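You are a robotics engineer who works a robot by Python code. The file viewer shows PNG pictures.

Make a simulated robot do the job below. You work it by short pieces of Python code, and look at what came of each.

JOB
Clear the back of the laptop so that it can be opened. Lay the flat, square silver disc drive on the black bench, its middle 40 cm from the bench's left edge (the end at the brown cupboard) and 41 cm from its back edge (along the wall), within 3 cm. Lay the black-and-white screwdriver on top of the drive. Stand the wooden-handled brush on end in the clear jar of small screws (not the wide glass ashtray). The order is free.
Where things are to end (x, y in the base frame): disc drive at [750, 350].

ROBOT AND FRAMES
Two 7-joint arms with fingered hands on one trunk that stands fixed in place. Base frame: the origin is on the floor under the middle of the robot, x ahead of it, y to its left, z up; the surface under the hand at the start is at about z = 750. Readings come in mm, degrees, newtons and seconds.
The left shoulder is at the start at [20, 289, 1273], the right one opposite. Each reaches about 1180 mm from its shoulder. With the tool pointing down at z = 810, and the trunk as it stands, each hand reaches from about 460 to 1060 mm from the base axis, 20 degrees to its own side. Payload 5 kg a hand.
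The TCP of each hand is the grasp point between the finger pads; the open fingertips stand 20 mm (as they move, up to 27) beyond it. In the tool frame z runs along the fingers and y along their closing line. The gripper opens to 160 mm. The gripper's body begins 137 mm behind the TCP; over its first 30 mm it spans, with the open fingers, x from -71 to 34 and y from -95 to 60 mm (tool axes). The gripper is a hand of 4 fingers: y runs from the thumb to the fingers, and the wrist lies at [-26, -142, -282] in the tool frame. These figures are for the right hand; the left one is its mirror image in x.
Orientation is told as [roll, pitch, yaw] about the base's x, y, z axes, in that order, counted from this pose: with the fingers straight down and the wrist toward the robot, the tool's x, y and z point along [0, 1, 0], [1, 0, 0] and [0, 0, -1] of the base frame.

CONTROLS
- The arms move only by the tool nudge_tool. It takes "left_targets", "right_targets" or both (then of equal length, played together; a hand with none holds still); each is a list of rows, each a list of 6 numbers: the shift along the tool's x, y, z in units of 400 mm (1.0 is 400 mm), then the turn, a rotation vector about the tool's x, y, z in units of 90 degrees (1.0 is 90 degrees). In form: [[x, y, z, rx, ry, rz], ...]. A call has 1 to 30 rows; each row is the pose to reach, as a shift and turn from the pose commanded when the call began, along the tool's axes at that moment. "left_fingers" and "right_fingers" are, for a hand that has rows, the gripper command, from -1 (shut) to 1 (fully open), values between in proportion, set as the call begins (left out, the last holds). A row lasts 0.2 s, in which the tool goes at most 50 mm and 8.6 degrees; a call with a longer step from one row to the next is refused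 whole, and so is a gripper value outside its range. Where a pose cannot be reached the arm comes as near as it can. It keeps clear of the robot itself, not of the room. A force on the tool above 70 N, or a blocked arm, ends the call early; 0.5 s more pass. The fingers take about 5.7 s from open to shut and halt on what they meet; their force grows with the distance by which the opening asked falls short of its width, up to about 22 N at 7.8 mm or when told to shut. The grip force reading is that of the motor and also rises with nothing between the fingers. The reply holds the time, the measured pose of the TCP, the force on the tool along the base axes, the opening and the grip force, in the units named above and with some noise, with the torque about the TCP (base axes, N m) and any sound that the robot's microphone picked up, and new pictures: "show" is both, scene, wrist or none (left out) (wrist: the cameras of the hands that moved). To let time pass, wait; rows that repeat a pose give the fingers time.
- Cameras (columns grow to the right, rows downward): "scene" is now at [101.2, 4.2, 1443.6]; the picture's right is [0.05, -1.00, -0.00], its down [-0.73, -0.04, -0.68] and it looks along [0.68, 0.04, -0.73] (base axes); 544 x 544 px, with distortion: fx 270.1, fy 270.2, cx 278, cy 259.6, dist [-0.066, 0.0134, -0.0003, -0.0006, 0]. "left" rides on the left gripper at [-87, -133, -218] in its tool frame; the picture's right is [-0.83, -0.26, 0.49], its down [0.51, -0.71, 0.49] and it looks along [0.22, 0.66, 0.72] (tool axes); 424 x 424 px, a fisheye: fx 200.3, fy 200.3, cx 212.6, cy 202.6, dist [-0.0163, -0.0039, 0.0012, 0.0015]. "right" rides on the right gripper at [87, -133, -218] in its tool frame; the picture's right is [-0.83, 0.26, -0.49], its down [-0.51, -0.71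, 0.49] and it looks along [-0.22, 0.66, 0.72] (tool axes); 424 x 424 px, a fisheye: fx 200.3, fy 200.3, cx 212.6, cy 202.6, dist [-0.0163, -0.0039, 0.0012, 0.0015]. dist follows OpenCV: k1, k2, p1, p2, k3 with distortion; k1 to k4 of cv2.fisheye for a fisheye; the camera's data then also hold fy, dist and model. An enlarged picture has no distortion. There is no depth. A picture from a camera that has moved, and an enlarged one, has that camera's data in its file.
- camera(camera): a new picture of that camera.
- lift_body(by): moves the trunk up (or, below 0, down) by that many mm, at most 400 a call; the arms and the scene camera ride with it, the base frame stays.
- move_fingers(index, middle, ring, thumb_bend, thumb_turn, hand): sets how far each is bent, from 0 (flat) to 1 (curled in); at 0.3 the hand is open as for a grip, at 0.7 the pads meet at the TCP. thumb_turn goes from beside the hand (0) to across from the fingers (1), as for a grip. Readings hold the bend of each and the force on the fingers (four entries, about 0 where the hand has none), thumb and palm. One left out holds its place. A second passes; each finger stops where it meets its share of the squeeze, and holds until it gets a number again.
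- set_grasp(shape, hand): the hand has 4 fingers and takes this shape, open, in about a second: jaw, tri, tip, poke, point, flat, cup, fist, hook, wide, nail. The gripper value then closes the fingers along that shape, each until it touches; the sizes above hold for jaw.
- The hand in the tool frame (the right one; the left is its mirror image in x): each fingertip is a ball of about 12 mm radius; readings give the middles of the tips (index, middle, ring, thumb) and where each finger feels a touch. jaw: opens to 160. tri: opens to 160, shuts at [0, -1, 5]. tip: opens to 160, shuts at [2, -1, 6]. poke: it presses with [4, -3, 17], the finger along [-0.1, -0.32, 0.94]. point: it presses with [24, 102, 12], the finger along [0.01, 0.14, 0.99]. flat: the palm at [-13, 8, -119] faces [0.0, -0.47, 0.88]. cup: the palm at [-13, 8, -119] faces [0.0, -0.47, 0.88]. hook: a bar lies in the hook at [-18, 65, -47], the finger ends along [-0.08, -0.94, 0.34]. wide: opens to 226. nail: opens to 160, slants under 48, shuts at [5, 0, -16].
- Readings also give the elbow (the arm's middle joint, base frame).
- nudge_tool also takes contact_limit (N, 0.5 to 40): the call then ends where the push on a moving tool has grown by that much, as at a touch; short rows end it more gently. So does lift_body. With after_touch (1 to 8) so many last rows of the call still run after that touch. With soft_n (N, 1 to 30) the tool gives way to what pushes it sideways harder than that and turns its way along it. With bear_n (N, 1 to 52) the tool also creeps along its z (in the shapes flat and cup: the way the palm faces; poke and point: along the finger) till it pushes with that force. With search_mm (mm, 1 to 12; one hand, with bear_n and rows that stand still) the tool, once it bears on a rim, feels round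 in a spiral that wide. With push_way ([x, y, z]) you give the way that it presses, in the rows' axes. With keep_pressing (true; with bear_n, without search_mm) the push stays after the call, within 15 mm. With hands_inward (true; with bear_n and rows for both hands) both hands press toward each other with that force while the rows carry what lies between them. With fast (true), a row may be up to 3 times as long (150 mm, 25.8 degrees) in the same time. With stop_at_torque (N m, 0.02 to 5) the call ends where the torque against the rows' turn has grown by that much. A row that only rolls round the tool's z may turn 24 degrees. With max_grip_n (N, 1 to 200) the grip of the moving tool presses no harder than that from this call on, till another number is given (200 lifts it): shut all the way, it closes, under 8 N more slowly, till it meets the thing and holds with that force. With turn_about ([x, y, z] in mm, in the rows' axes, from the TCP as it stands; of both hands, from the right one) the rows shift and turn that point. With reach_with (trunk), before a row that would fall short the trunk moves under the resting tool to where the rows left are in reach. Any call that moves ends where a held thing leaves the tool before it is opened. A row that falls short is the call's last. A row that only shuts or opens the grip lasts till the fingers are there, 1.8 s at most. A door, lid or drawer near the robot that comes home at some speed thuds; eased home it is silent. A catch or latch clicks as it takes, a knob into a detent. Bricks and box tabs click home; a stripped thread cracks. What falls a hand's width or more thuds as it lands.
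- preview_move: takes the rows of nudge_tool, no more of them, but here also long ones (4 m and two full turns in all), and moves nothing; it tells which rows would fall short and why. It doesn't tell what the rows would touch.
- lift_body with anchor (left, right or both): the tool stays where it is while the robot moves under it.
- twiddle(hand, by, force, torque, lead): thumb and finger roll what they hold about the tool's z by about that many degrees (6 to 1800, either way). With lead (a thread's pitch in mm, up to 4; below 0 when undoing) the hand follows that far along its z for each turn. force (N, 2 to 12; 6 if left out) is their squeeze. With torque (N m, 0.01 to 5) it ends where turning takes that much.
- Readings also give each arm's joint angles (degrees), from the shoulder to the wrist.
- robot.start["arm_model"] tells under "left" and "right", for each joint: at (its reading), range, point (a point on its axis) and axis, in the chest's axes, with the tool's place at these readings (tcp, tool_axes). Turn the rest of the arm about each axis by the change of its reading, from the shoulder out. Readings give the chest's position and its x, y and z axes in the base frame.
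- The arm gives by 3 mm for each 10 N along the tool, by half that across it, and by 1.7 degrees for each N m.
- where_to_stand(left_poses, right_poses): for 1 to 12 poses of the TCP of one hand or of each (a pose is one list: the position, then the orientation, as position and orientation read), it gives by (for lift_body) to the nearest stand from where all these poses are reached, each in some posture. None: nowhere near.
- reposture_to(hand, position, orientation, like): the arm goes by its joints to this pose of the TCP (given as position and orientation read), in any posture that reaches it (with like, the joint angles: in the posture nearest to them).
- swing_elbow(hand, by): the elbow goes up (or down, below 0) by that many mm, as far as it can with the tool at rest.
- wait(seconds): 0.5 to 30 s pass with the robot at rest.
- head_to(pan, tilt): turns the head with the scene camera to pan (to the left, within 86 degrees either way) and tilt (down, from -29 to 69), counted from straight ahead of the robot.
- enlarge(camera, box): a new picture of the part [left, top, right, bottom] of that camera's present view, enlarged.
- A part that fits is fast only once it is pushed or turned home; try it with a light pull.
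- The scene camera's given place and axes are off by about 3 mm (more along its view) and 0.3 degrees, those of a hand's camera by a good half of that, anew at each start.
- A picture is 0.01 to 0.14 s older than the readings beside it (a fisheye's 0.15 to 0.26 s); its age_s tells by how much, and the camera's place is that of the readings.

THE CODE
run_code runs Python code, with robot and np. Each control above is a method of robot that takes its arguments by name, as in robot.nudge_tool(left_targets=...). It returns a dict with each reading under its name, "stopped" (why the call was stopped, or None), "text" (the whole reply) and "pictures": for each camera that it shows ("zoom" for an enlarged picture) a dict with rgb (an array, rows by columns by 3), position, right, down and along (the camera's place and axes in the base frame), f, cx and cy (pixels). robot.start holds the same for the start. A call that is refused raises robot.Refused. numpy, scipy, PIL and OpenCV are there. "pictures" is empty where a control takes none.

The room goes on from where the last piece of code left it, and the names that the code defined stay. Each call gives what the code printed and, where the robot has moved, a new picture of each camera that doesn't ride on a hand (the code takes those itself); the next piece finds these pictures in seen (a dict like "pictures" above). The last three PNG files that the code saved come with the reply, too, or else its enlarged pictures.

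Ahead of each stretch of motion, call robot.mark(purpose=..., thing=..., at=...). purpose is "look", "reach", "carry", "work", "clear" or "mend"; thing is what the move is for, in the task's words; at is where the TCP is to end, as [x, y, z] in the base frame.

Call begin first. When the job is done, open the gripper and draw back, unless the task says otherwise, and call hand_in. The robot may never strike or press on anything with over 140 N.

Request:
begin()

```text
The code runs in /workdir/runs/start0.
t: 0.0
left_position: [632.8, 285.3, 1003.7]
left_orientation: [0.0, 0.1, 0.0]
left_contact_force: [-0.4, 0.0, -0.2]
left_moment: [-0.01, -0.04, 0.06]
left_grip_width: 159.5
left_finger_force: 0.0
left_shape: jaw
left_bend: [0.3, 0.3, 0.3, 0.3, 0.97]
left_finger forces: [0.1, 0.0, 0.0, 0.0, 0.0, 0.1]
left_fingertips: [[-10.9, 91.0, 4.9], [19.0, 92.3, 6.4], [47.9, 93.1, 0.7], [-0.2, -93.4, 2.3]]
left_joint angles: [150.8, 3.7, -1.1, 124.6, 2.1, 11.3, -5.9]
left_elbow: [268.2, 318.1, 1646.8]
right_position: [786.9, -302.1, 1061.0]
right_orientation: [-0.1, 0.1, 0.0]
right_contact_force: [1.1, -0.5, 0.5]
right_moment: [0.02, -0.01, 0.01]
right_grip_width: 159.8
right_finger_force: 0.0
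right_shape: jaw
right_bend: [0.3, 0.3, 0.3, 0.3, 0.97]
right_finger forces: [0.0, 0.0, 0.0, 0.0, 0.1, 0.0]
right_fingertips: [[11.4, 90.6, 5.3], [-18.9, 92.1, 5.5], [-47.9, 93.5, -0.2], [0.4, -93.5, 2.6]]
right_joint angles: [143.3, 4.0, -1.0, 97.2, -0.6, -8.7, -3.5]
right_elbow: [315.4, -319.7, 1611.0]
trunk travel left (down, up): [-275.0, 415.0]
chest position: [11.1, 0.5, 1272.0]
chest axes: [[1.0, -0.0002, -0.0076], [0.0002, 1.0, 0.0001], [0.0076, -0.0001, 1.0]]
head pan, tilt: [3.1, 46.6]
at 0 s; pictures: scene
```

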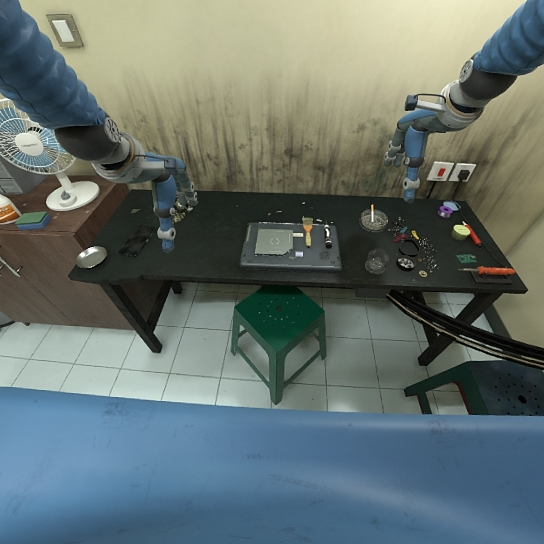

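```python
from PIL import Image
import cv2
print(robot.start.keys())
p=robot.start['pictures']['scene']
print({k:v for k,v in p.items() if k!='rgb'})
z1=robot.enlarge(camera='scene',box=[230,190,350,310])['pictures']['zoom']
z2=robot.enlarge(camera='scene',box=[340,190,450,300])['pictures']['zoom']
z3=robot.enlarge(camera='scene',box=[60,150,250,340])['pictures']['zoom']
print({k:v for k,v in z1.items() if k!='rgb'}, z1['rgb'].shape)
print(robot.start['arm_model'])
```

```text
dict_keys(['stopped', 'text', 't', 'left_position', 'left_orientation', 'left_contact_force', 'left_moment', 'left_grip_width', 'left_finger_force', 'left_shape', 'left_bend', 'left_finger forces', 'left_fingertips', 'left_joint angles', 'left_elbow', 'right_position', 'right_orientation', 'right_contact_force', 'right_moment', 'right_grip_width', 'right_finger_force', 'right_shape', 'right_bend', 'right_finger forces', 'right_fingertips', 'right_joint angles', 'right_elbow', 'trunk travel left (down, up)', 'chest position', 'chest axes', 'head pan, tilt', 'pictures', 'arm_model'])
{'position': array([ 101.2,    4.2, 1443.6]), 'right': array([ 5.370e-02, -9.986e-01, -5.000e-04]), 'down': array([-0.7306, -0.0389, -0.6817]), 'along': array([ 0.6807,  0.0369, -0.7316]), 'f': 270.1, 'cx': 278.0, 'cy': 259.6, 'fy': 270.2, 'dist': array([-0.066 ,  0.0134, -0.0003, -0.0006,  0.    ]), 'model': 'radial', 'age_s': 0.11}
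{'position': array([ 101.2,    4.2, 1443.6]), 'right': array([ 5.370e-02, -9.986e-01, -5.000e-04]), 'down': array([-0.7306, -0.0389, -0.6817]), 'along': array([ 0.6807,  0.0369, -0.7316]), 'f': 1215.4, 'cx': 217.0, 'cy': 315.6, 'age_s': 0.11} (544, 544, 3)
{'left': {'at': [150.83, 3.67, -1.13, 124.65, 2.1, 11.25, -5.89], 'range': [[-66.0, 170.0], [-23.0, 147.0], [-147.0, 147.0], [2.0, 144.0], [-164.0, 164.0], [-115.0, 115.0], [-172.0, 172.0]], 'point': [[10.3, 208.3, 1.0], [10.3, 289.1, 1.0], [74.6, 297.7, 118.4], [255.1, 318.5, 375.6], [345.3, 318.0, 273.0], [471.0, 312.3, 22.1], [504.7, 312.3, -21.3]], 'axis': [[0.0, -1.0, 0.0001], [-0.8769, 0.0, 0.4807], [-0.4798, -0.064, -0.8751], [-0.0481, 0.9978, -0.0466], [-0.448, 0.0202, 0.8938], [0.0807, -0.9947, 0.0629], [-0.6131, 0.0002, 0.79]], 'slides': [False, False, False, False, False, False, False], 'tcp': [617.4, 285.9, -257.8], 'tool_axes': [[0.0003, 1.0, 0.0], [0.9999, -0.0003, 0.0142], [0.0142, 0.0, -0.9999]]}, 'right': {'at': [143.34, 3.97, -1.04, 97.22, -0.62, -8.7, -3.48], 'range': [[-66.0, 170.0], [-23.0, 147.0], [-147.0, 147.0], [2.0, 144.0], [-164.0, 164.0], [-115.0, 115.0], [-172.0, 172.0]], 'point': [[10.3, -208.2, 1.0], [10.3, -289.0, 1.0], [89.3, -298.3, 109.0], [301.8, -320.6, 340.4], [421.4, -324.3, 274.6], [625.0, -326.9, 81.4], [658.7, -326.9, 37.9]], 'axis': [[0.0, -1.0, 0.0001], [0.8067, 0.0, -0.5909], [0.5895, -0.0692, 0.8048], [0.0556, 0.9974, 0.0451], [0.7253, -0.0093, -0.6884], [-0.0482, -0.9981, -0.0372], [0.6131, -0.0001, -0.79]], 'slides': [False, False, False, False, False, False, False], 'tcp': [771.4, -300.5, -198.5], 'tool_axes': [[0.0003, 1.0, 0.0001], [0.9999, -0.0003, 0.0142], [0.0142, 0.0001, -0.9999]]}}
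at 0 s; pictures: 002_zoom.png, 003_zoom.png, 004_zoom.png
```

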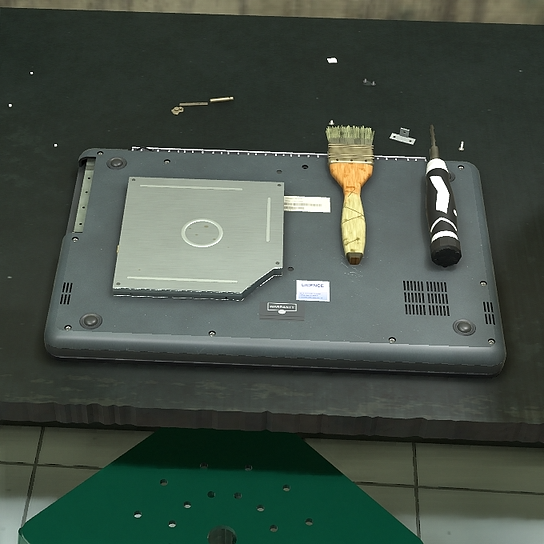

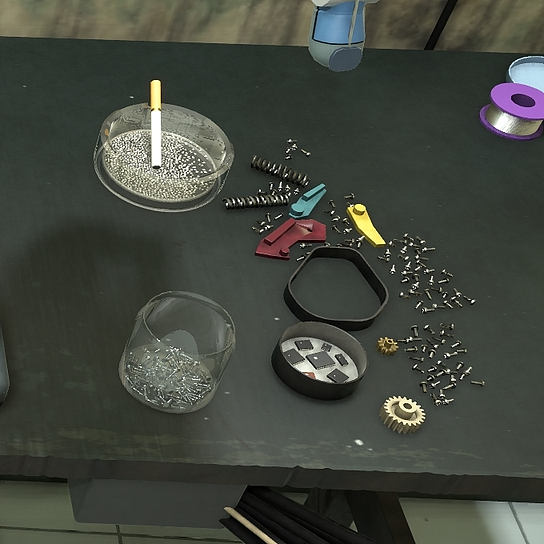

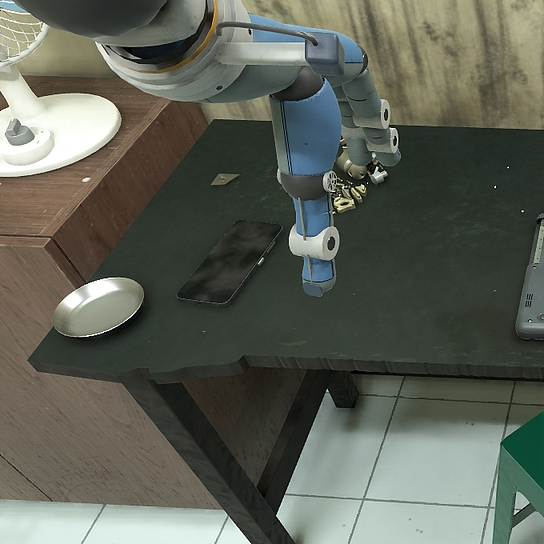

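```python
from scipy.spatial.transform import Rotation as Rot
def ray(p,u,v):
    m=p.get('model')
    fx=p['f'];fy=p.get('fy',fx)
    K=np.array([[fx,0,p['cx']],[0,fy,p['cy']],[0,0,1.]])
    pt=np.array([[[u,v]]],float)
    if 'dist' in p and p.get('dist') is not None:
        if len(p['dist'])==4:
            x,y=cv2.fisheye.undistortPoints(pt,K,np.array(p['dist'],float))[0,0]
        else:
            x,y=cv2.undistortPoints(pt,K,np.array(p['dist'],float))[0,0]
    else:
        x=(u-p['cx'])/fx;y=(v-p['cy'])/fy
    d=np.array(p['right'])*x+np.array(p['down'])*y+np.array(p['along'])
    return np.array(p['position'],float),d/np.linalg.norm(d)
def onz(p,u,v,z):
    o,d=ray(p,u,v); return o+d*(z-o[2])/d[2]
def proj(p,P):
    P=np.atleast_2d(np.array(P,float))-p['position']
    c=np.stack([P@p['right'],P@p['down'],P@p['along']],1)
    fx=p['f'];fy=p.get('fy',fx)
    K=np.array([[fx,0,p['cx']],[0,fy,p['cy']],[0,0,1.]])
    if p.get('dist') is not None:
        if len(p['dist'])==4:
            return cv2.fisheye.projectPoints(c[None],np.zeros(3),np.zeros(3),K,np.array(p['dist'],float))[0][0]
        return cv2.projectPoints(c,np.zeros(3),np.zeros(3),K,np.array(p['dist'],float))[0][:,0]
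    return np.stack([c[:,0]/c[:,2]*fx+p['cx'],c[:,1]/c[:,2]*fy+p['cy']],1)
def tri(*obs):
    A=np.zeros((3,3));b=np.zeros(3);rs=[]
    for p,u,v in obs:
        o,d=ray(p,u,v);M=np.eye(3)-np.outer(d,d);A+=M;b+=M@o;rs.append((o,M))
    X=np.linalg.solve(A,b)
    return X.round(1),[round(float(np.linalg.norm(M@(X-o))),1) for o,M in rs]
def save(p,name,s=1):
    im=Image.fromarray(np.asarray(p['rgb']).astype('uint8'))
    if s!=1: im=im.resize((int(im.width*s),int(im.height*s)),Image.LANCZOS)
    im.save(name)
np.set_printoptions(suppress=True,precision=3)
L0=robot.camera(camera='left')['pictures']['left']
R0=robot.camera(camera='right')['pictures']['right']
S0=robot.camera(camera='scene')['pictures']['scene']
save(L0,'L0.png',2);save(R0,'R0.png',2);save(S0,'S0.png',2)
for q in (L0,R0): print({k:v for k,v in q.items() if k!='rgb'})
```

```text
{'position': array([ 500.4,  199.8, 1222.7]), 'right': array([-0.259, -0.835, -0.486]), 'down': array([-0.709,  0.506, -0.491]), 'along': array([ 0.656,  0.217, -0.723]), 'f': 200.3, 'cx': 212.6, 'cy': 202.6, 'fy': 200.3, 'dist': array([-0.016, -0.004,  0.001,  0.002]), 'model': 'fisheye', 'age_s': 0.183}
{'position': array([ 655. , -213.9, 1280.1]), 'right': array([ 0.257, -0.835,  0.487]), 'down': array([-0.711, -0.505, -0.49 ]), 'along': array([ 0.655, -0.22 , -0.723]), 'f': 200.3, 'cx': 212.6, 'cy': 202.6, 'fy': 200.3, 'dist': array([-0.016, -0.004,  0.001,  0.002]), 'model': 'fisheye', 'age_s': 0.22}
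at 0 s; pictures: L0.png, R0.png, S0.png
```

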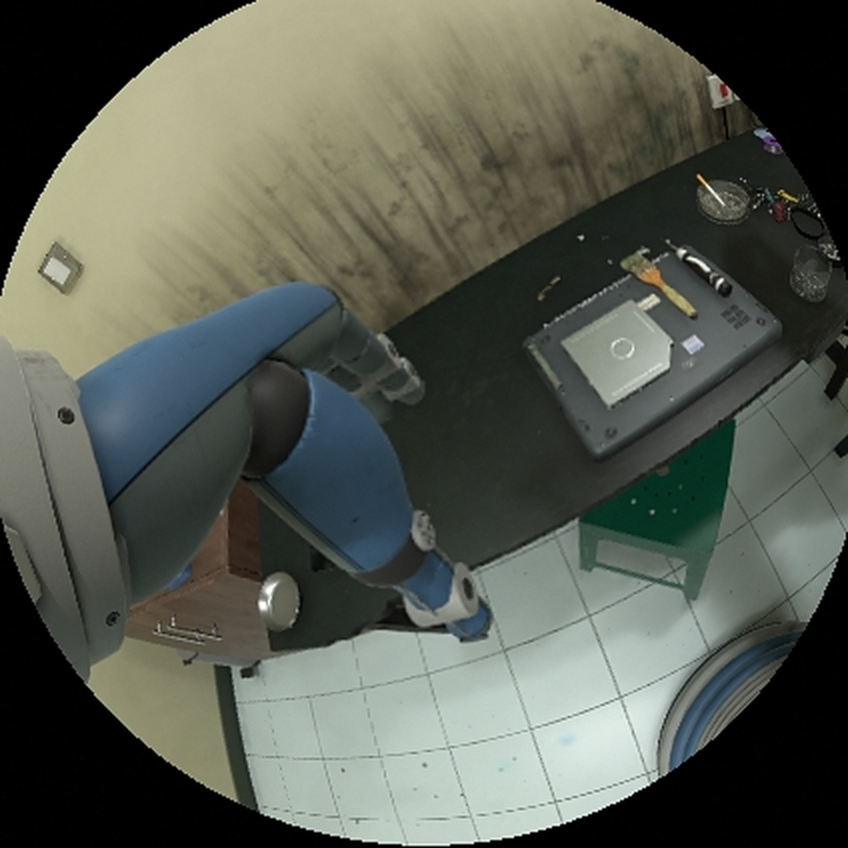

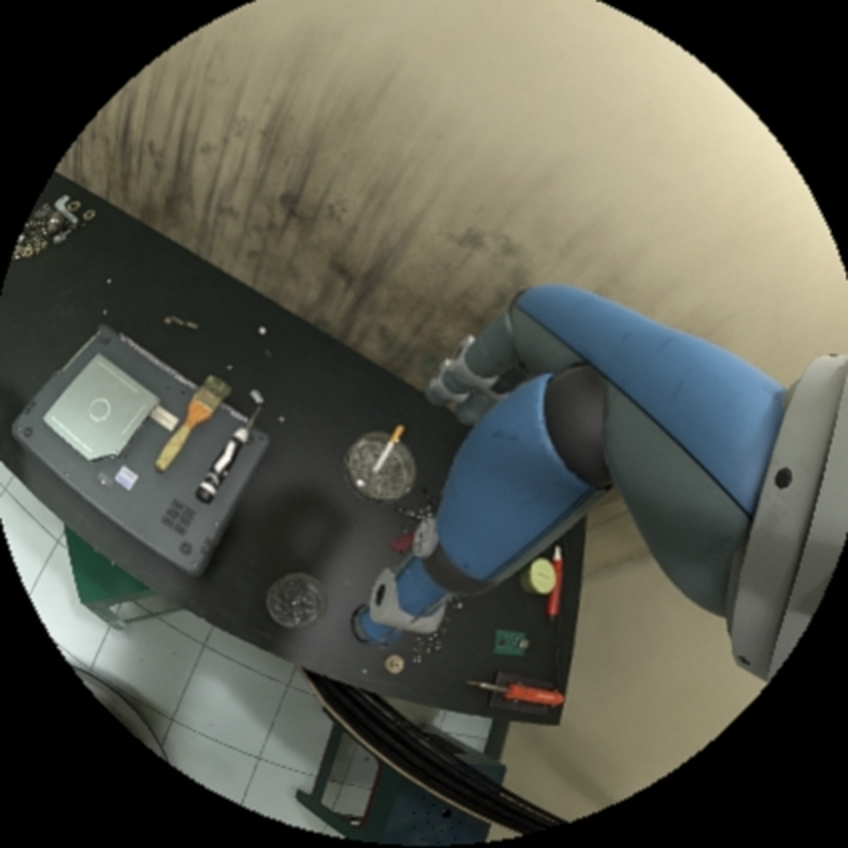

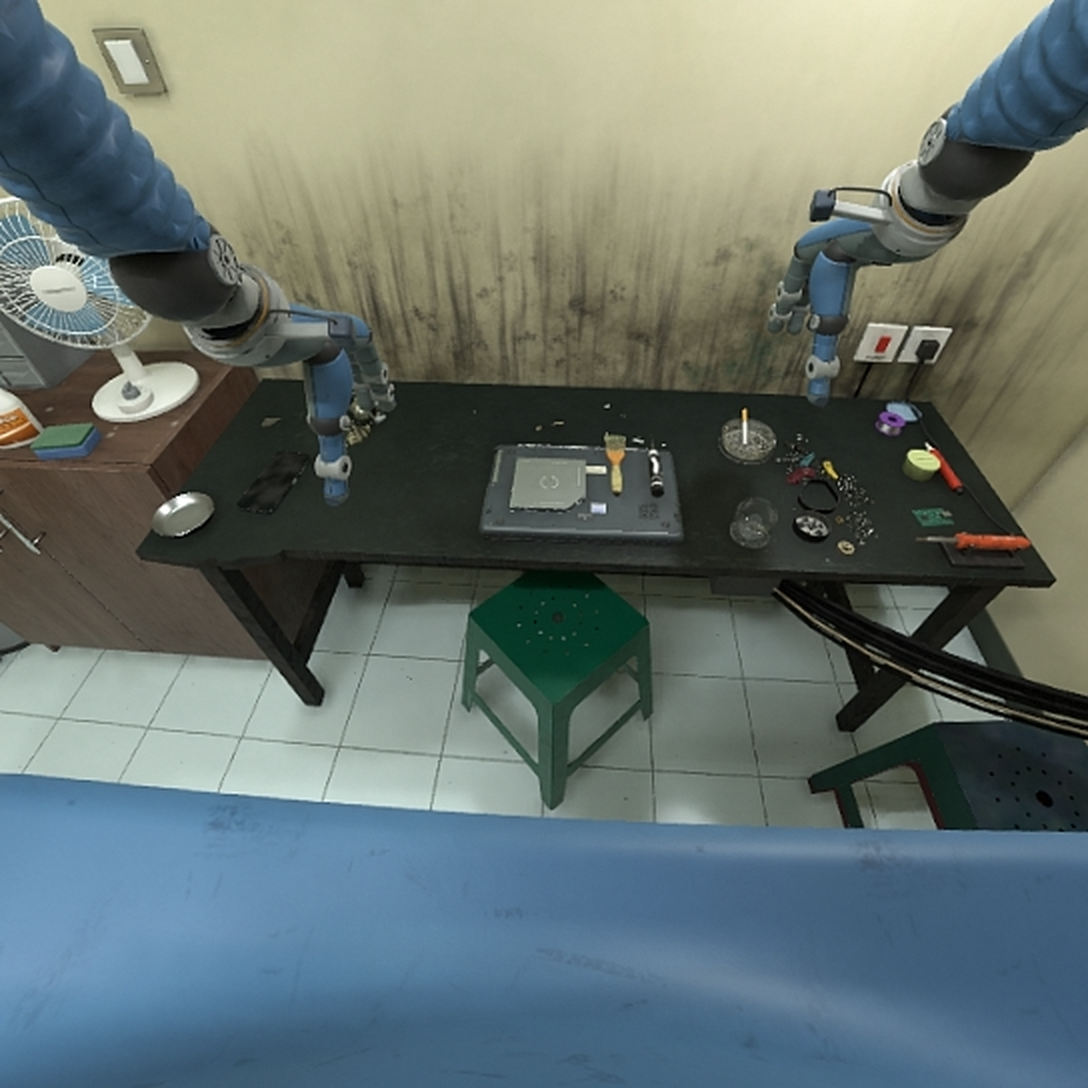

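```python
zS=robot.enlarge(camera='scene',box=[245,205,340,285])['pictures']['zoom']
zL=robot.enlarge(camera='left',box=[265,110,385,230])['pictures']['zoom']
zR=robot.enlarge(camera='right',box=[15,155,145,285])['pictures']['zoom']
for n,q in (('zS',zS),('zL',zL),('zR',zR)):
    save(q,n+'.png',2); print(q['rgb'].shape,{k:v for k,v in q.items() if k!='rgb'})
```

```text
(544, 544, 3) {'position': array([ 101.2,    4.2, 1443.6]), 'right': array([ 0.054, -0.999, -0.001]), 'down': array([-0.731, -0.039, -0.682]), 'along': array([ 0.681,  0.037, -0.732]), 'f': 1538.9, 'cx': 188.2, 'cy': 355.6, 'age_s': 0.11}
(424, 424, 3) {'position': array([ 500.4,  199.8, 1222.7]), 'right': array([-0.259, -0.835, -0.486]), 'down': array([-0.709,  0.506, -0.491]), 'along': array([ 0.656,  0.217, -0.723]), 'f': 390.8, 'cx': -105.7, 'cy': 316.7, 'age_s': 0.183}
(424, 424, 3) {'position': array([ 655. , -213.9, 1280.1]), 'right': array([ 0.257, -0.835,  0.487]), 'down': array([-0.711, -0.505, -0.49 ]), 'along': array([ 0.655, -0.22 , -0.723]), 'f': 298.8, 'cx': 529.2, 'cy': 160.2, 'age_s': 0.22}
at 0 s; pictures: zS.png, zL.png, zR.png
```

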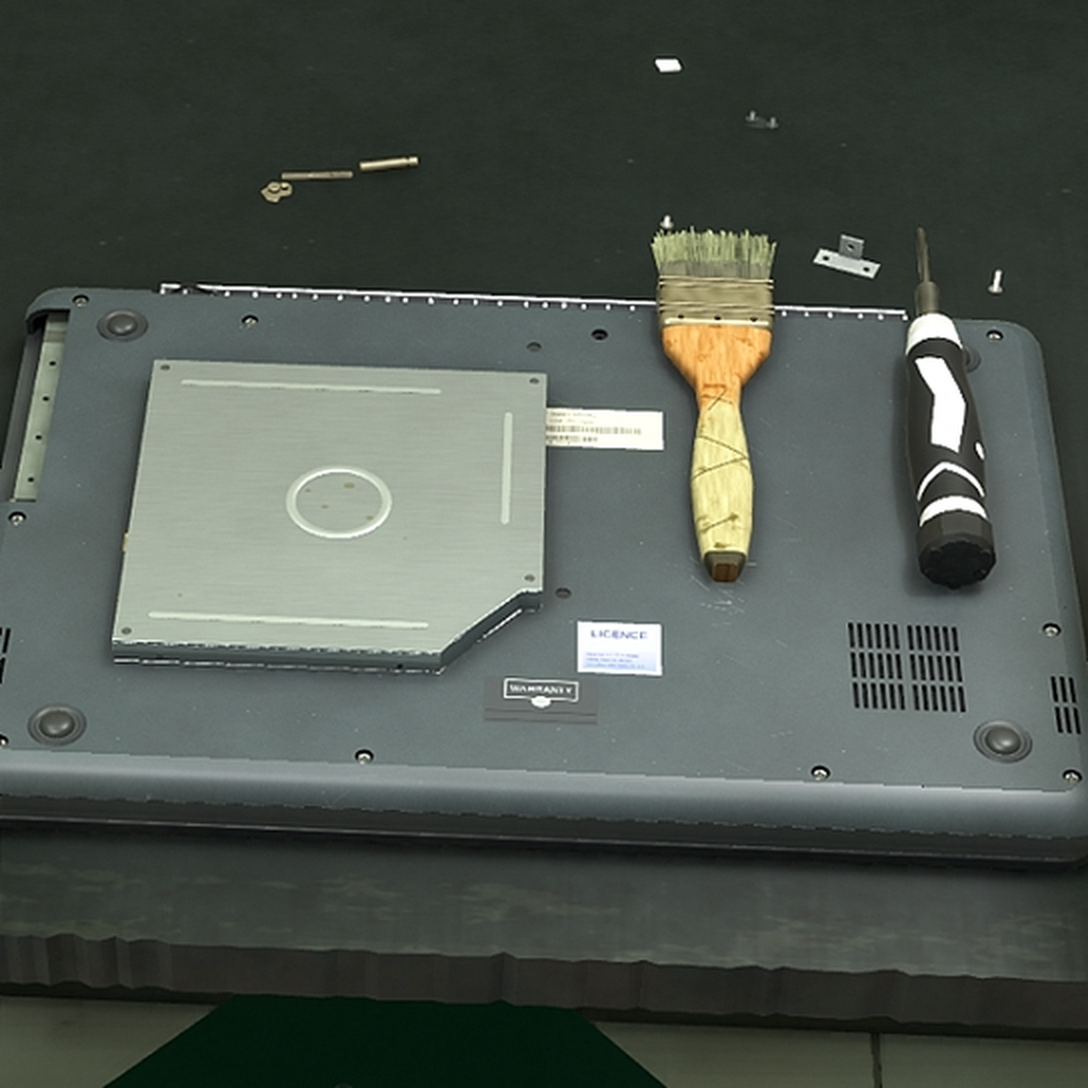

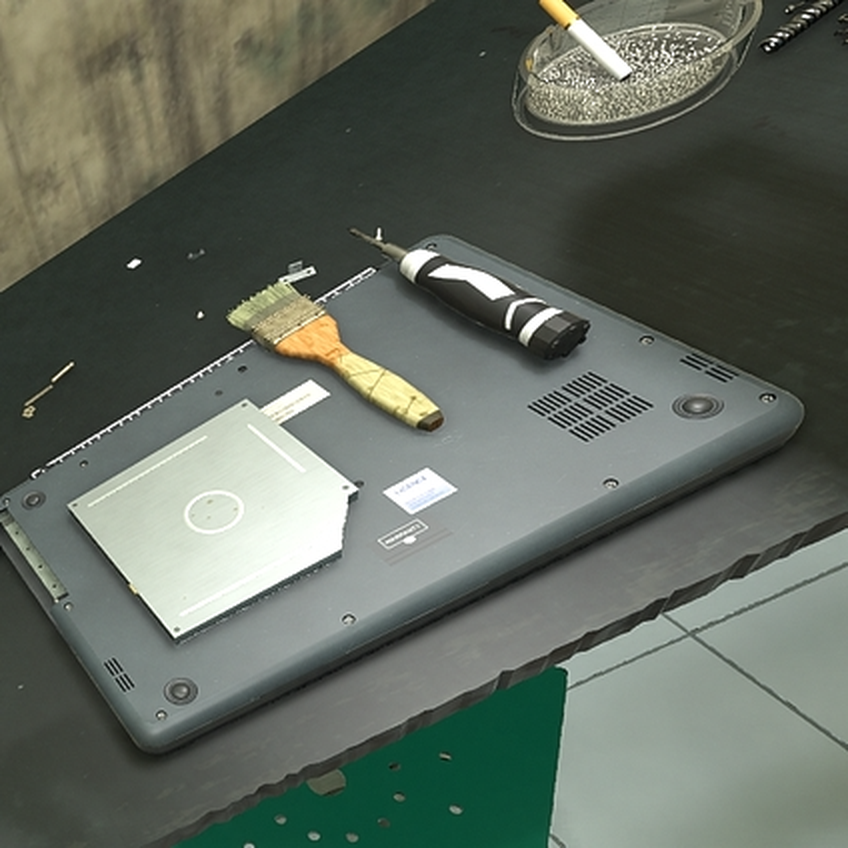

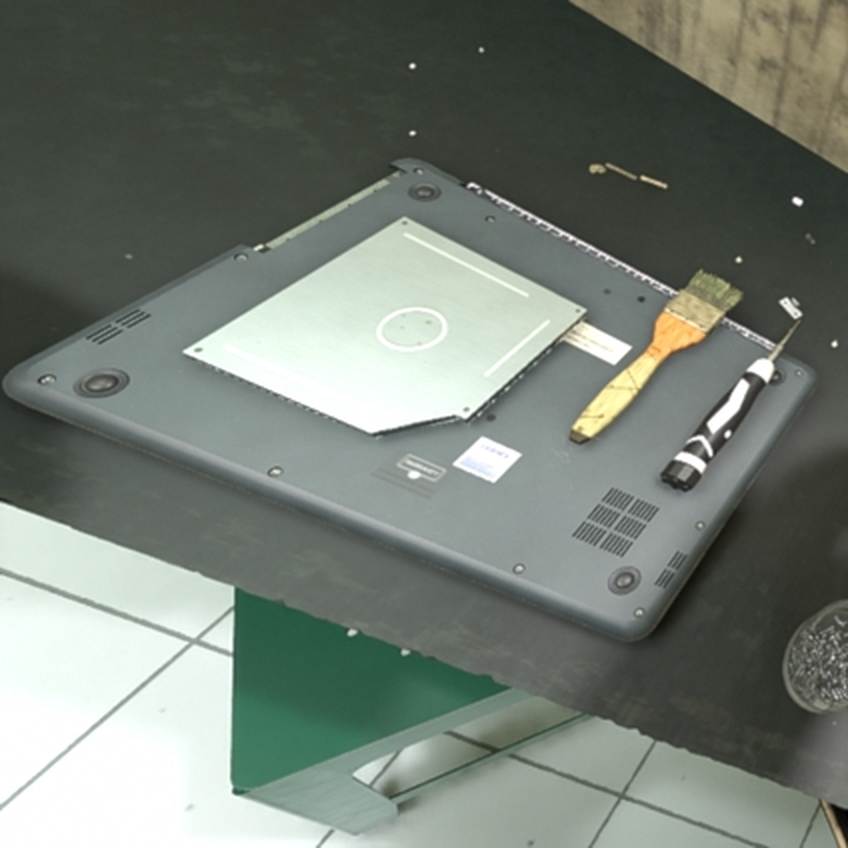

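```python
def h(x): return (x+0.5)/2-0.5
def t3(name,s=None,l=None,r=None):
    obs=[]
    for p,q in ((zS,s),(zL,l),(zR,r)):
        if q: obs.append((p,h(q[0]),h(q[1])))
    X,e=tri(*obs); print(name,X,e); return X
t3('drive hole FL',(126,631),(177,629),(198,350))
t3('drive hole BL',(165,368),(75,505),(404,223))
t3('drive hole BR',(534,381),(245,403),(577,311))
t3('drive hole FR',(529,578),(346,488),(465,410))
t3('drive ring',(339,503),(213,513),(411,329))
t3('drive cFL',(112,641),(176,640),(183,351))
t3('drive cBL',(154,360),(67,504),(404,216))
t3('drive cBR',(547,374),(247,398),(588,310))
t3('drive cFR1',(543,590),(357,489),(468,418))
t3('drive cFR2',(441,654),(341,549),(372,434))
t3('lap screw F1',(364,757),(348,619),(275,471))
t3('lap screw F2',(820,773),(612,483),(518,568))
t3('lap screw FR',(1071,776),(767,398),(639,612))
t3('lap screw R',(1051,630),(646,340),(700,525))
t3('lap screw BR',(995,335),(432,245),(800,373))
t3('lap screw B',(250,321),(84,464),(490,218))
t3('lap screw L',(17,518),(68,607),(240,258))
t3('lap hole',(599,335),(242,369),(641,299))
t3('licence FR',(662,675),(457,490),(495,482))
t3('licence BL',(578,621),(384,489),(481,436))
t3('label',(663,450),(330,392),(620,363))
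t3('white chip',(667,65),(134,263),(797,201))
t3('brush end',(725,571),(433,423),(577,437))
t3('brush ferrule mid',(718,319),(297,329),(686,318))
t3('sd tip',(920,229),(351,231),(800,320))
t3('sd end',(957,563),(570,343),(676,484))
t3('brush tipL',(653,237),(229,315),(700,271))
t3('brush tipR',(775,240),(285,283),(743,292))
for n,(u,v) in dict(BL=(263,379),FL=(136,549),BR=(932,402),FR=(1055,579)).items():
    print(n,onz(S0,h(u),h(v),750))
print(proj(S0,[[750,350,750]]))
jS=robot.enlarge(camera='scene',box=[335,220,425,310])['pictures']['zoom']
jL=robot.enlarge(camera='left',box=[360,105,424,169])['pictures']['zoom']
jR=robot.enlarge(camera='right',box=[113,265,183,335])['pictures']['zoom']
for n,q in (('jS',jS),('jL',jL),('jR',jR)):
    save(q,n+'.png',2)
```

```text
drive hole FL [739.4 111.4 789.6] [2.3, 1.8, 0.7]
drive hole BL [858.6 111.3 789.7] [2.7, 2.0, 0.9]
drive hole BR [857.9  -8.4 790.6] [2.9, 1.9, 1.3]
drive hole FR [767.5  -7.9 789.8] [2.1, 1.2, 1.1]
drive ring [797.9  51.8 789.3] [1.9, 1.2, 0.8]
drive cFL [735.5 115.4 788.6] [2.0, 1.8, 1.0]
drive cBL [862.9 115.1 789.7] [2.9, 2.3, 1.0]
drive cBR [862.8 -12.5 789.1] [2.8, 1.7, 1.3]
drive cFR1 [764.4 -12.1 788. ] [1.9, 1.2, 1.1]
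drive cFR2 [735.7  17.7 788.2] [1.9, 1.2, 1.1]
lap screw F1 [701.7  38.8 779.8] [1.8, 1.5, 0.5]
lap screw F2 [701.8 -93.4 780.4] [1.9, 1.2, 0.8]
lap screw FR [ 704.4 -166.1  779.8] [2.0, 0.8, 1.4]
lap screw R [ 764.1 -166.3  779.6] [2.2, 1.1, 1.4]
lap screw BR [ 901.3 -161.8  780. ] [3.3, 1.5, 2.0]
lap screw B [895.6  87.  779.9] [2.7, 2.2, 1.1]
lap screw L [795.9 152.3 779.9] [2.4, 1.8, 0.8]
lap hole [894.4 -29.7 780. ] [2.8, 1.7, 1.3]
licence FR [739.1 -48.3 779.3] [1.9, 1.1, 1.0]
licence BL [759.  -23.4 781.9] [2.5, 1.9, 0.9]
label [841.7 -51.3 777.7] [3.5, 2.2, 1.6]
white chip [1082.9  -57.2  755.7] [4.1, 2.2, 2.0]
brush end [781.3 -67.6 783.4] [2.0, 1.5, 0.8]
brush ferrule mid [893.4 -67.4 788.3] [1.7, 1.2, 0.9]
sd tip [ 939.9 -137.5  792.1] [2.8, 1.1, 1.9]
sd end [ 778.9 -137.9  791.1] [2.6, 1.0, 1.8]
brush tipL [937.2 -48.5 787.9] [3.9, 2.2, 1.9]
brush tipR [936.6 -87.8 788.8] [1.9, 2.5, 2.1]
BL [1167.513  763.491  750.   ]
FL [638.337 762.159 750.   ]
BR [1161.223 -803.121  750.   ]
FR [ 655.408 -800.062  750.   ]
[[191.445 255.506]]
at 0 s; pictures: jS.png, jL.png, jR.png
```

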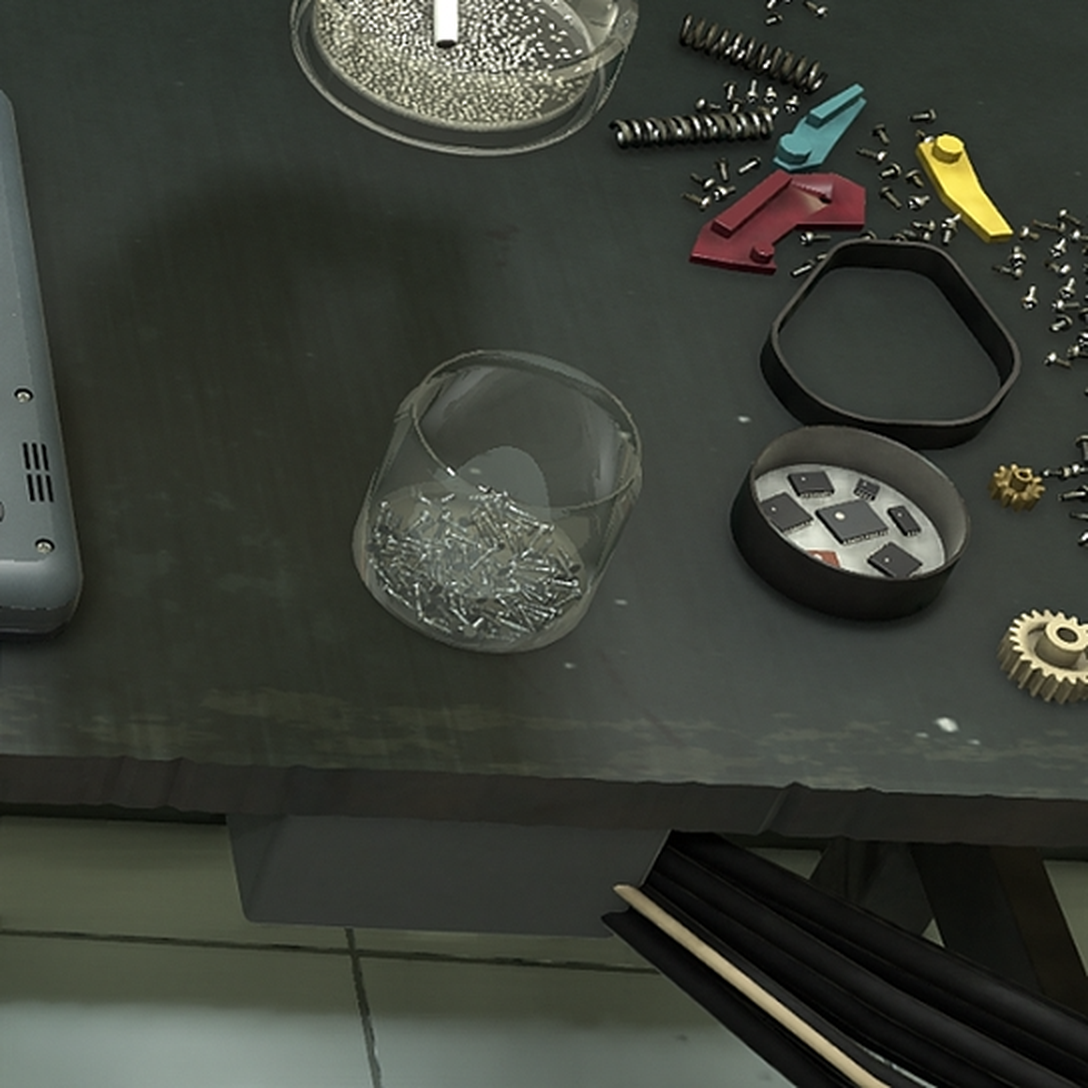

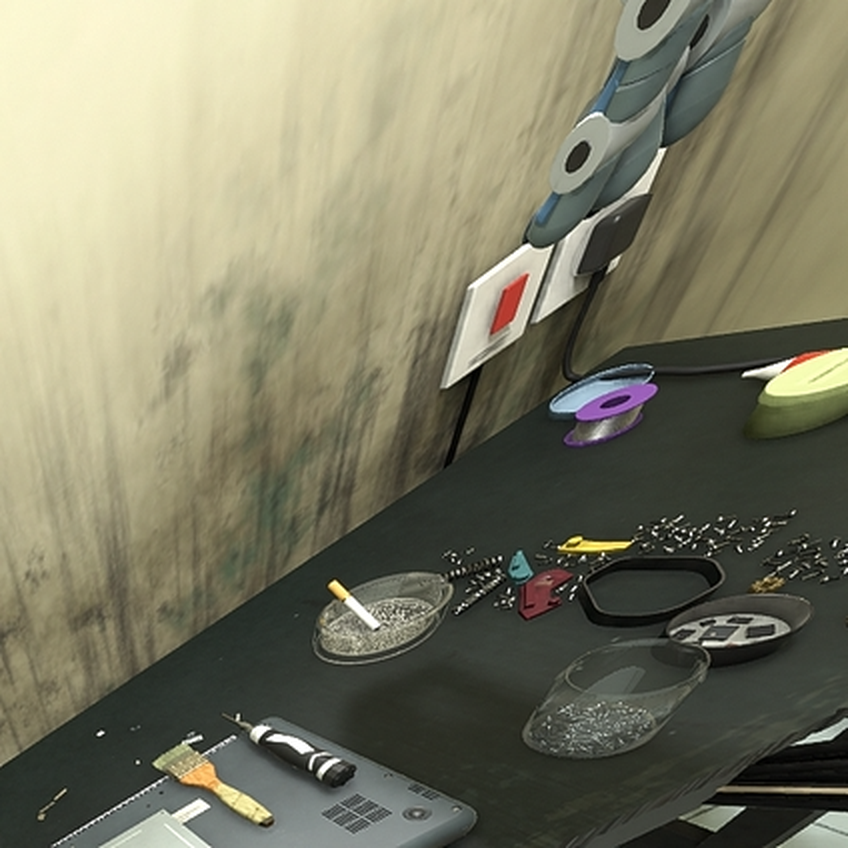

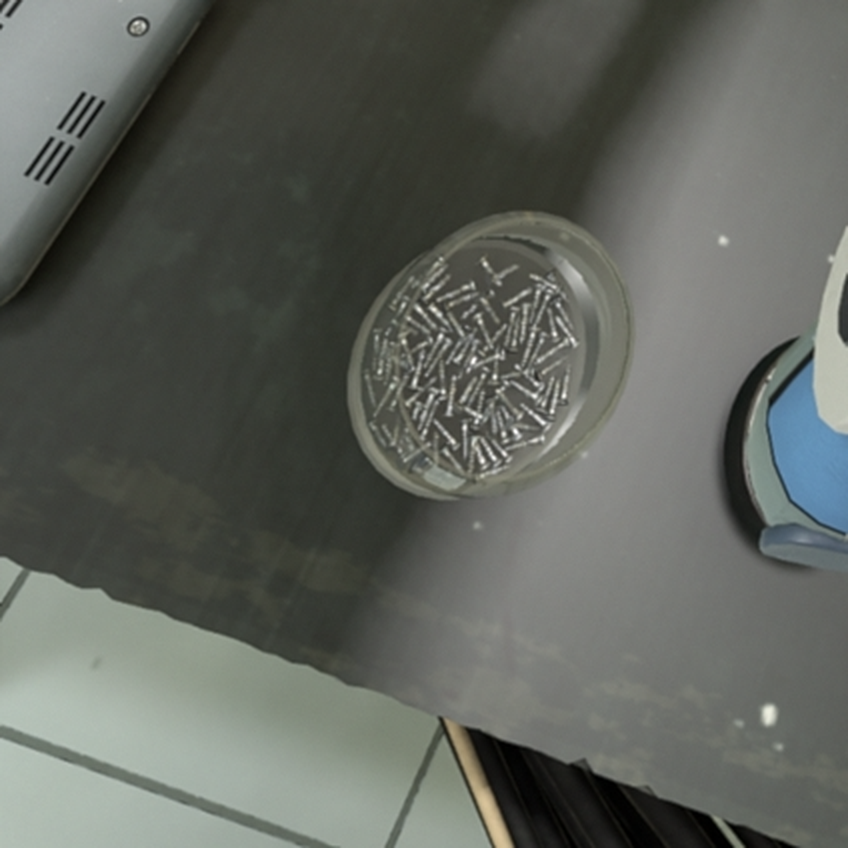

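```python
for s,r in (((946,724),(768,714)),((743,420),(723,240)),((570,665),(477,525)),((620,602),(584,455))):
    print(tri((jS,h(s[0]),h(s[1])),(jR,h(r[0]),h(r[1]))))
from scipy.optimize import least_squares
rimS=[(490,352),(560,366),(620,410),(637,455),(612,497),(560,511),(470,481),(425,440),(414,405),(440,365)]
rimL=[(660,641),(700,646),(710,658),(690,678),(630,697),(590,694),(577,680),(600,653)]
rimR=[(525,213),(590,240),(632,320),(610,405),(550,465),(480,483),(420,440),(398,380),(420,280),(470,228)]
def res(x):
    o=[]
    for p,pts in ((jS,rimS),(jL,rimL),(jR,rimR)):
        for u,v in pts:
            P=onz(p,h(u),h(v),x[2]); o.append(np.hypot(P[0]-x[0],P[1]-x[1])-x[3])
    return o
f=least_squares(res,[740,-310,810,36]);print(f.x,np.round(f.fun,1))
def circ(c,r,z): 
    a=np.linspace(0,2*np.pi,60);return np.stack([c[0]+r*np.cos(a),c[1]+r*np.sin(a),a*0+z],1)
def overlay(p,curves,name,s=2,dots=()):
    im=cv2.resize(np.asarray(p['rgb']).astype('uint8'),None,fx=s,fy=s,interpolation=cv2.INTER_CUBIC).copy()
    for c in curves:
        q=((proj(p,c)+.5)*s-.5)
        cv2.polylines(im,[np.round(q*8).astype(np.int32)],False,(255,0,0),1,cv2.LINE_AA,3)
    for d in dots:
        q=((proj(p,d)+.5)*s-.5)[0]
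        cv2.circle(im,(int(round(q[0])),int(round(q[1]))),3,(255,0,255),-1)
    Image.fromarray(im).save(name)
for n,q in (('jS',jS),('jL',jL),('jR',jR)):
    overlay(q,[circ(f.x,f.x[3],f.x[2]),circ(f.x,39,752)],n+'.png')
```

```text
(array([ 673. , -416.8,  754.9]), [2.2, 2.2])
(array([ 772.2, -362.8,  774.6]), [13.3, 13.3])
(array([ 689.4, -316.7,  753.9]), [1.8, 1.8])
(array([ 714.1, -337.1,  753.7]), [2.6, 2.6])
[ 723.688 -295.127  813.849   29.977] [ 0.7 -1.6 -2.9 -2.3 -0.5  0.7 -0.2  1.3  2.3  2.1  0.   1.6  0.4 -2.3
  0.6  0.1 -4.1 -2.5  1.3  0.7  2.4  1.9  1.5  1.6 -1.  -1.9 -0.8  0.9]
at 0 s; pictures: jS.png, jL.png, jR.png
```

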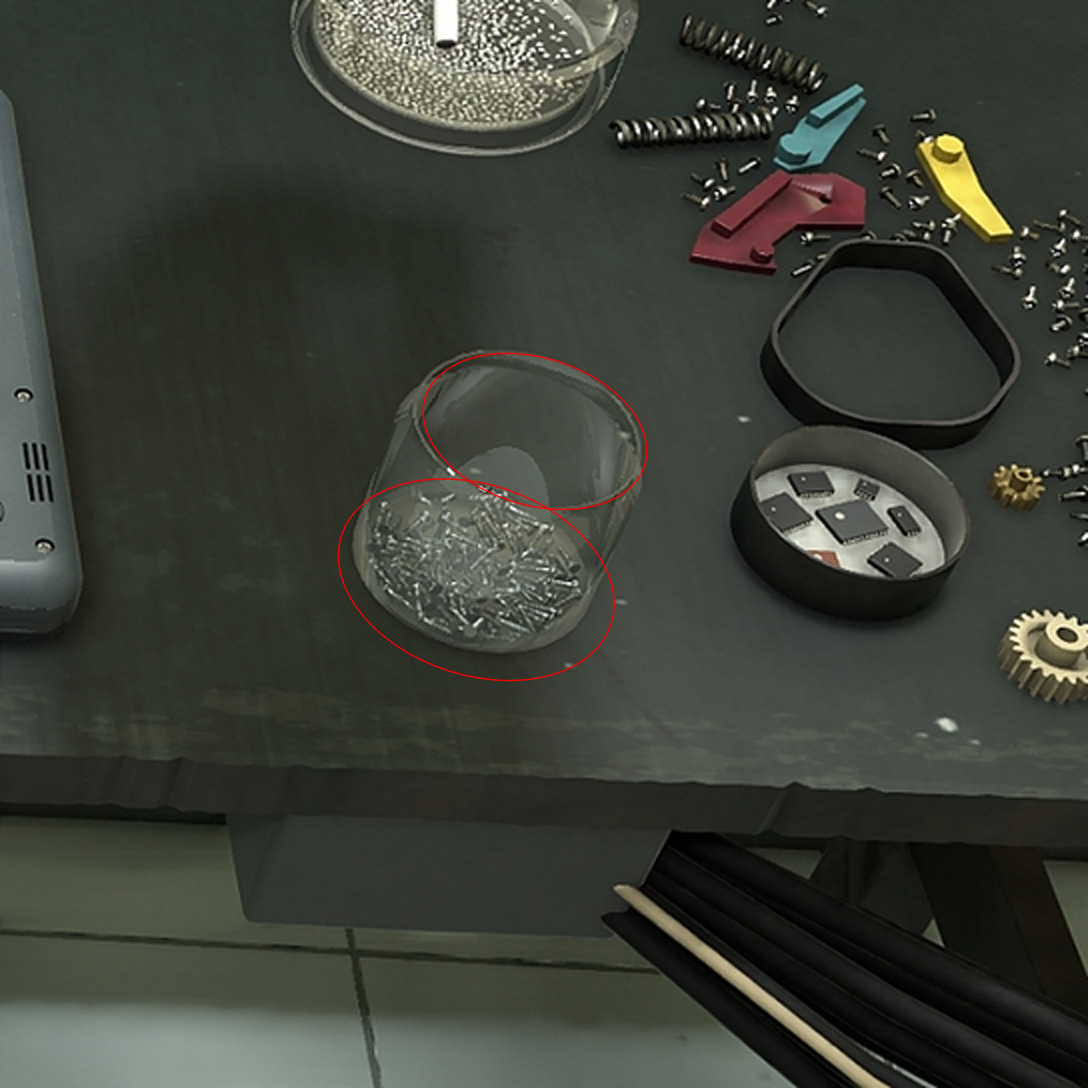

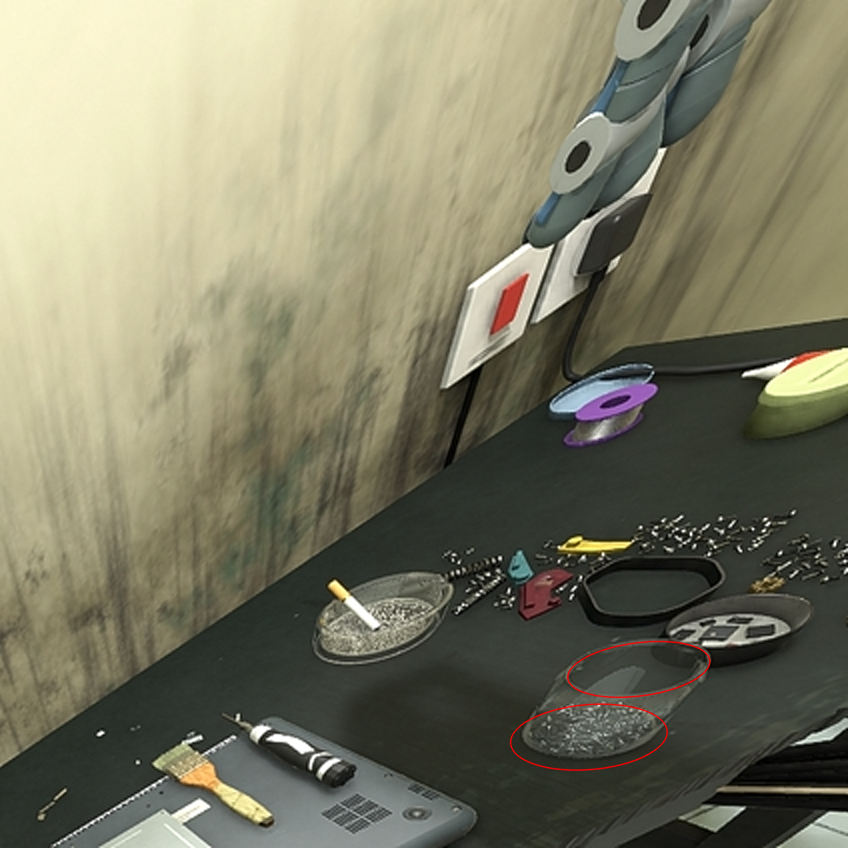

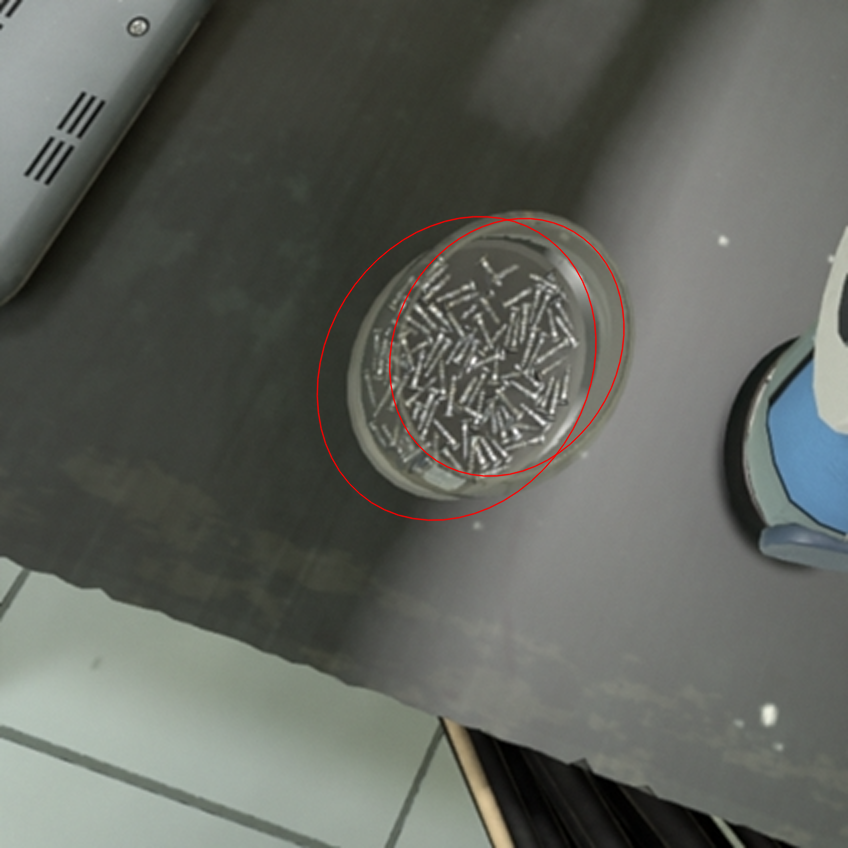

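```python
a=robot.enlarge(camera='scene',box=[370,120,460,210])['pictures']['zoom']
b=robot.enlarge(camera='scene',box=[125,165,215,255])['pictures']['zoom']
c=robot.enlarge(camera='left',box=[150,150,330,330])['pictures']['zoom']
save(a,'a.png',2);save(b,'b.png',2);save(c,'c.png',2)
print(onz(zS,h(114),h(641),789), [onz(zS,h(114),h(661),z) for z in (776,778,780)])
```

```text
[734.767 116.753 789.   ] [array([738.976, 118.048, 776.   ]), array([737.065, 117.706, 778.   ]), array([735.155, 117.365, 780.   ])]
at 0 s; pictures: a.png, b.png, c.png
```

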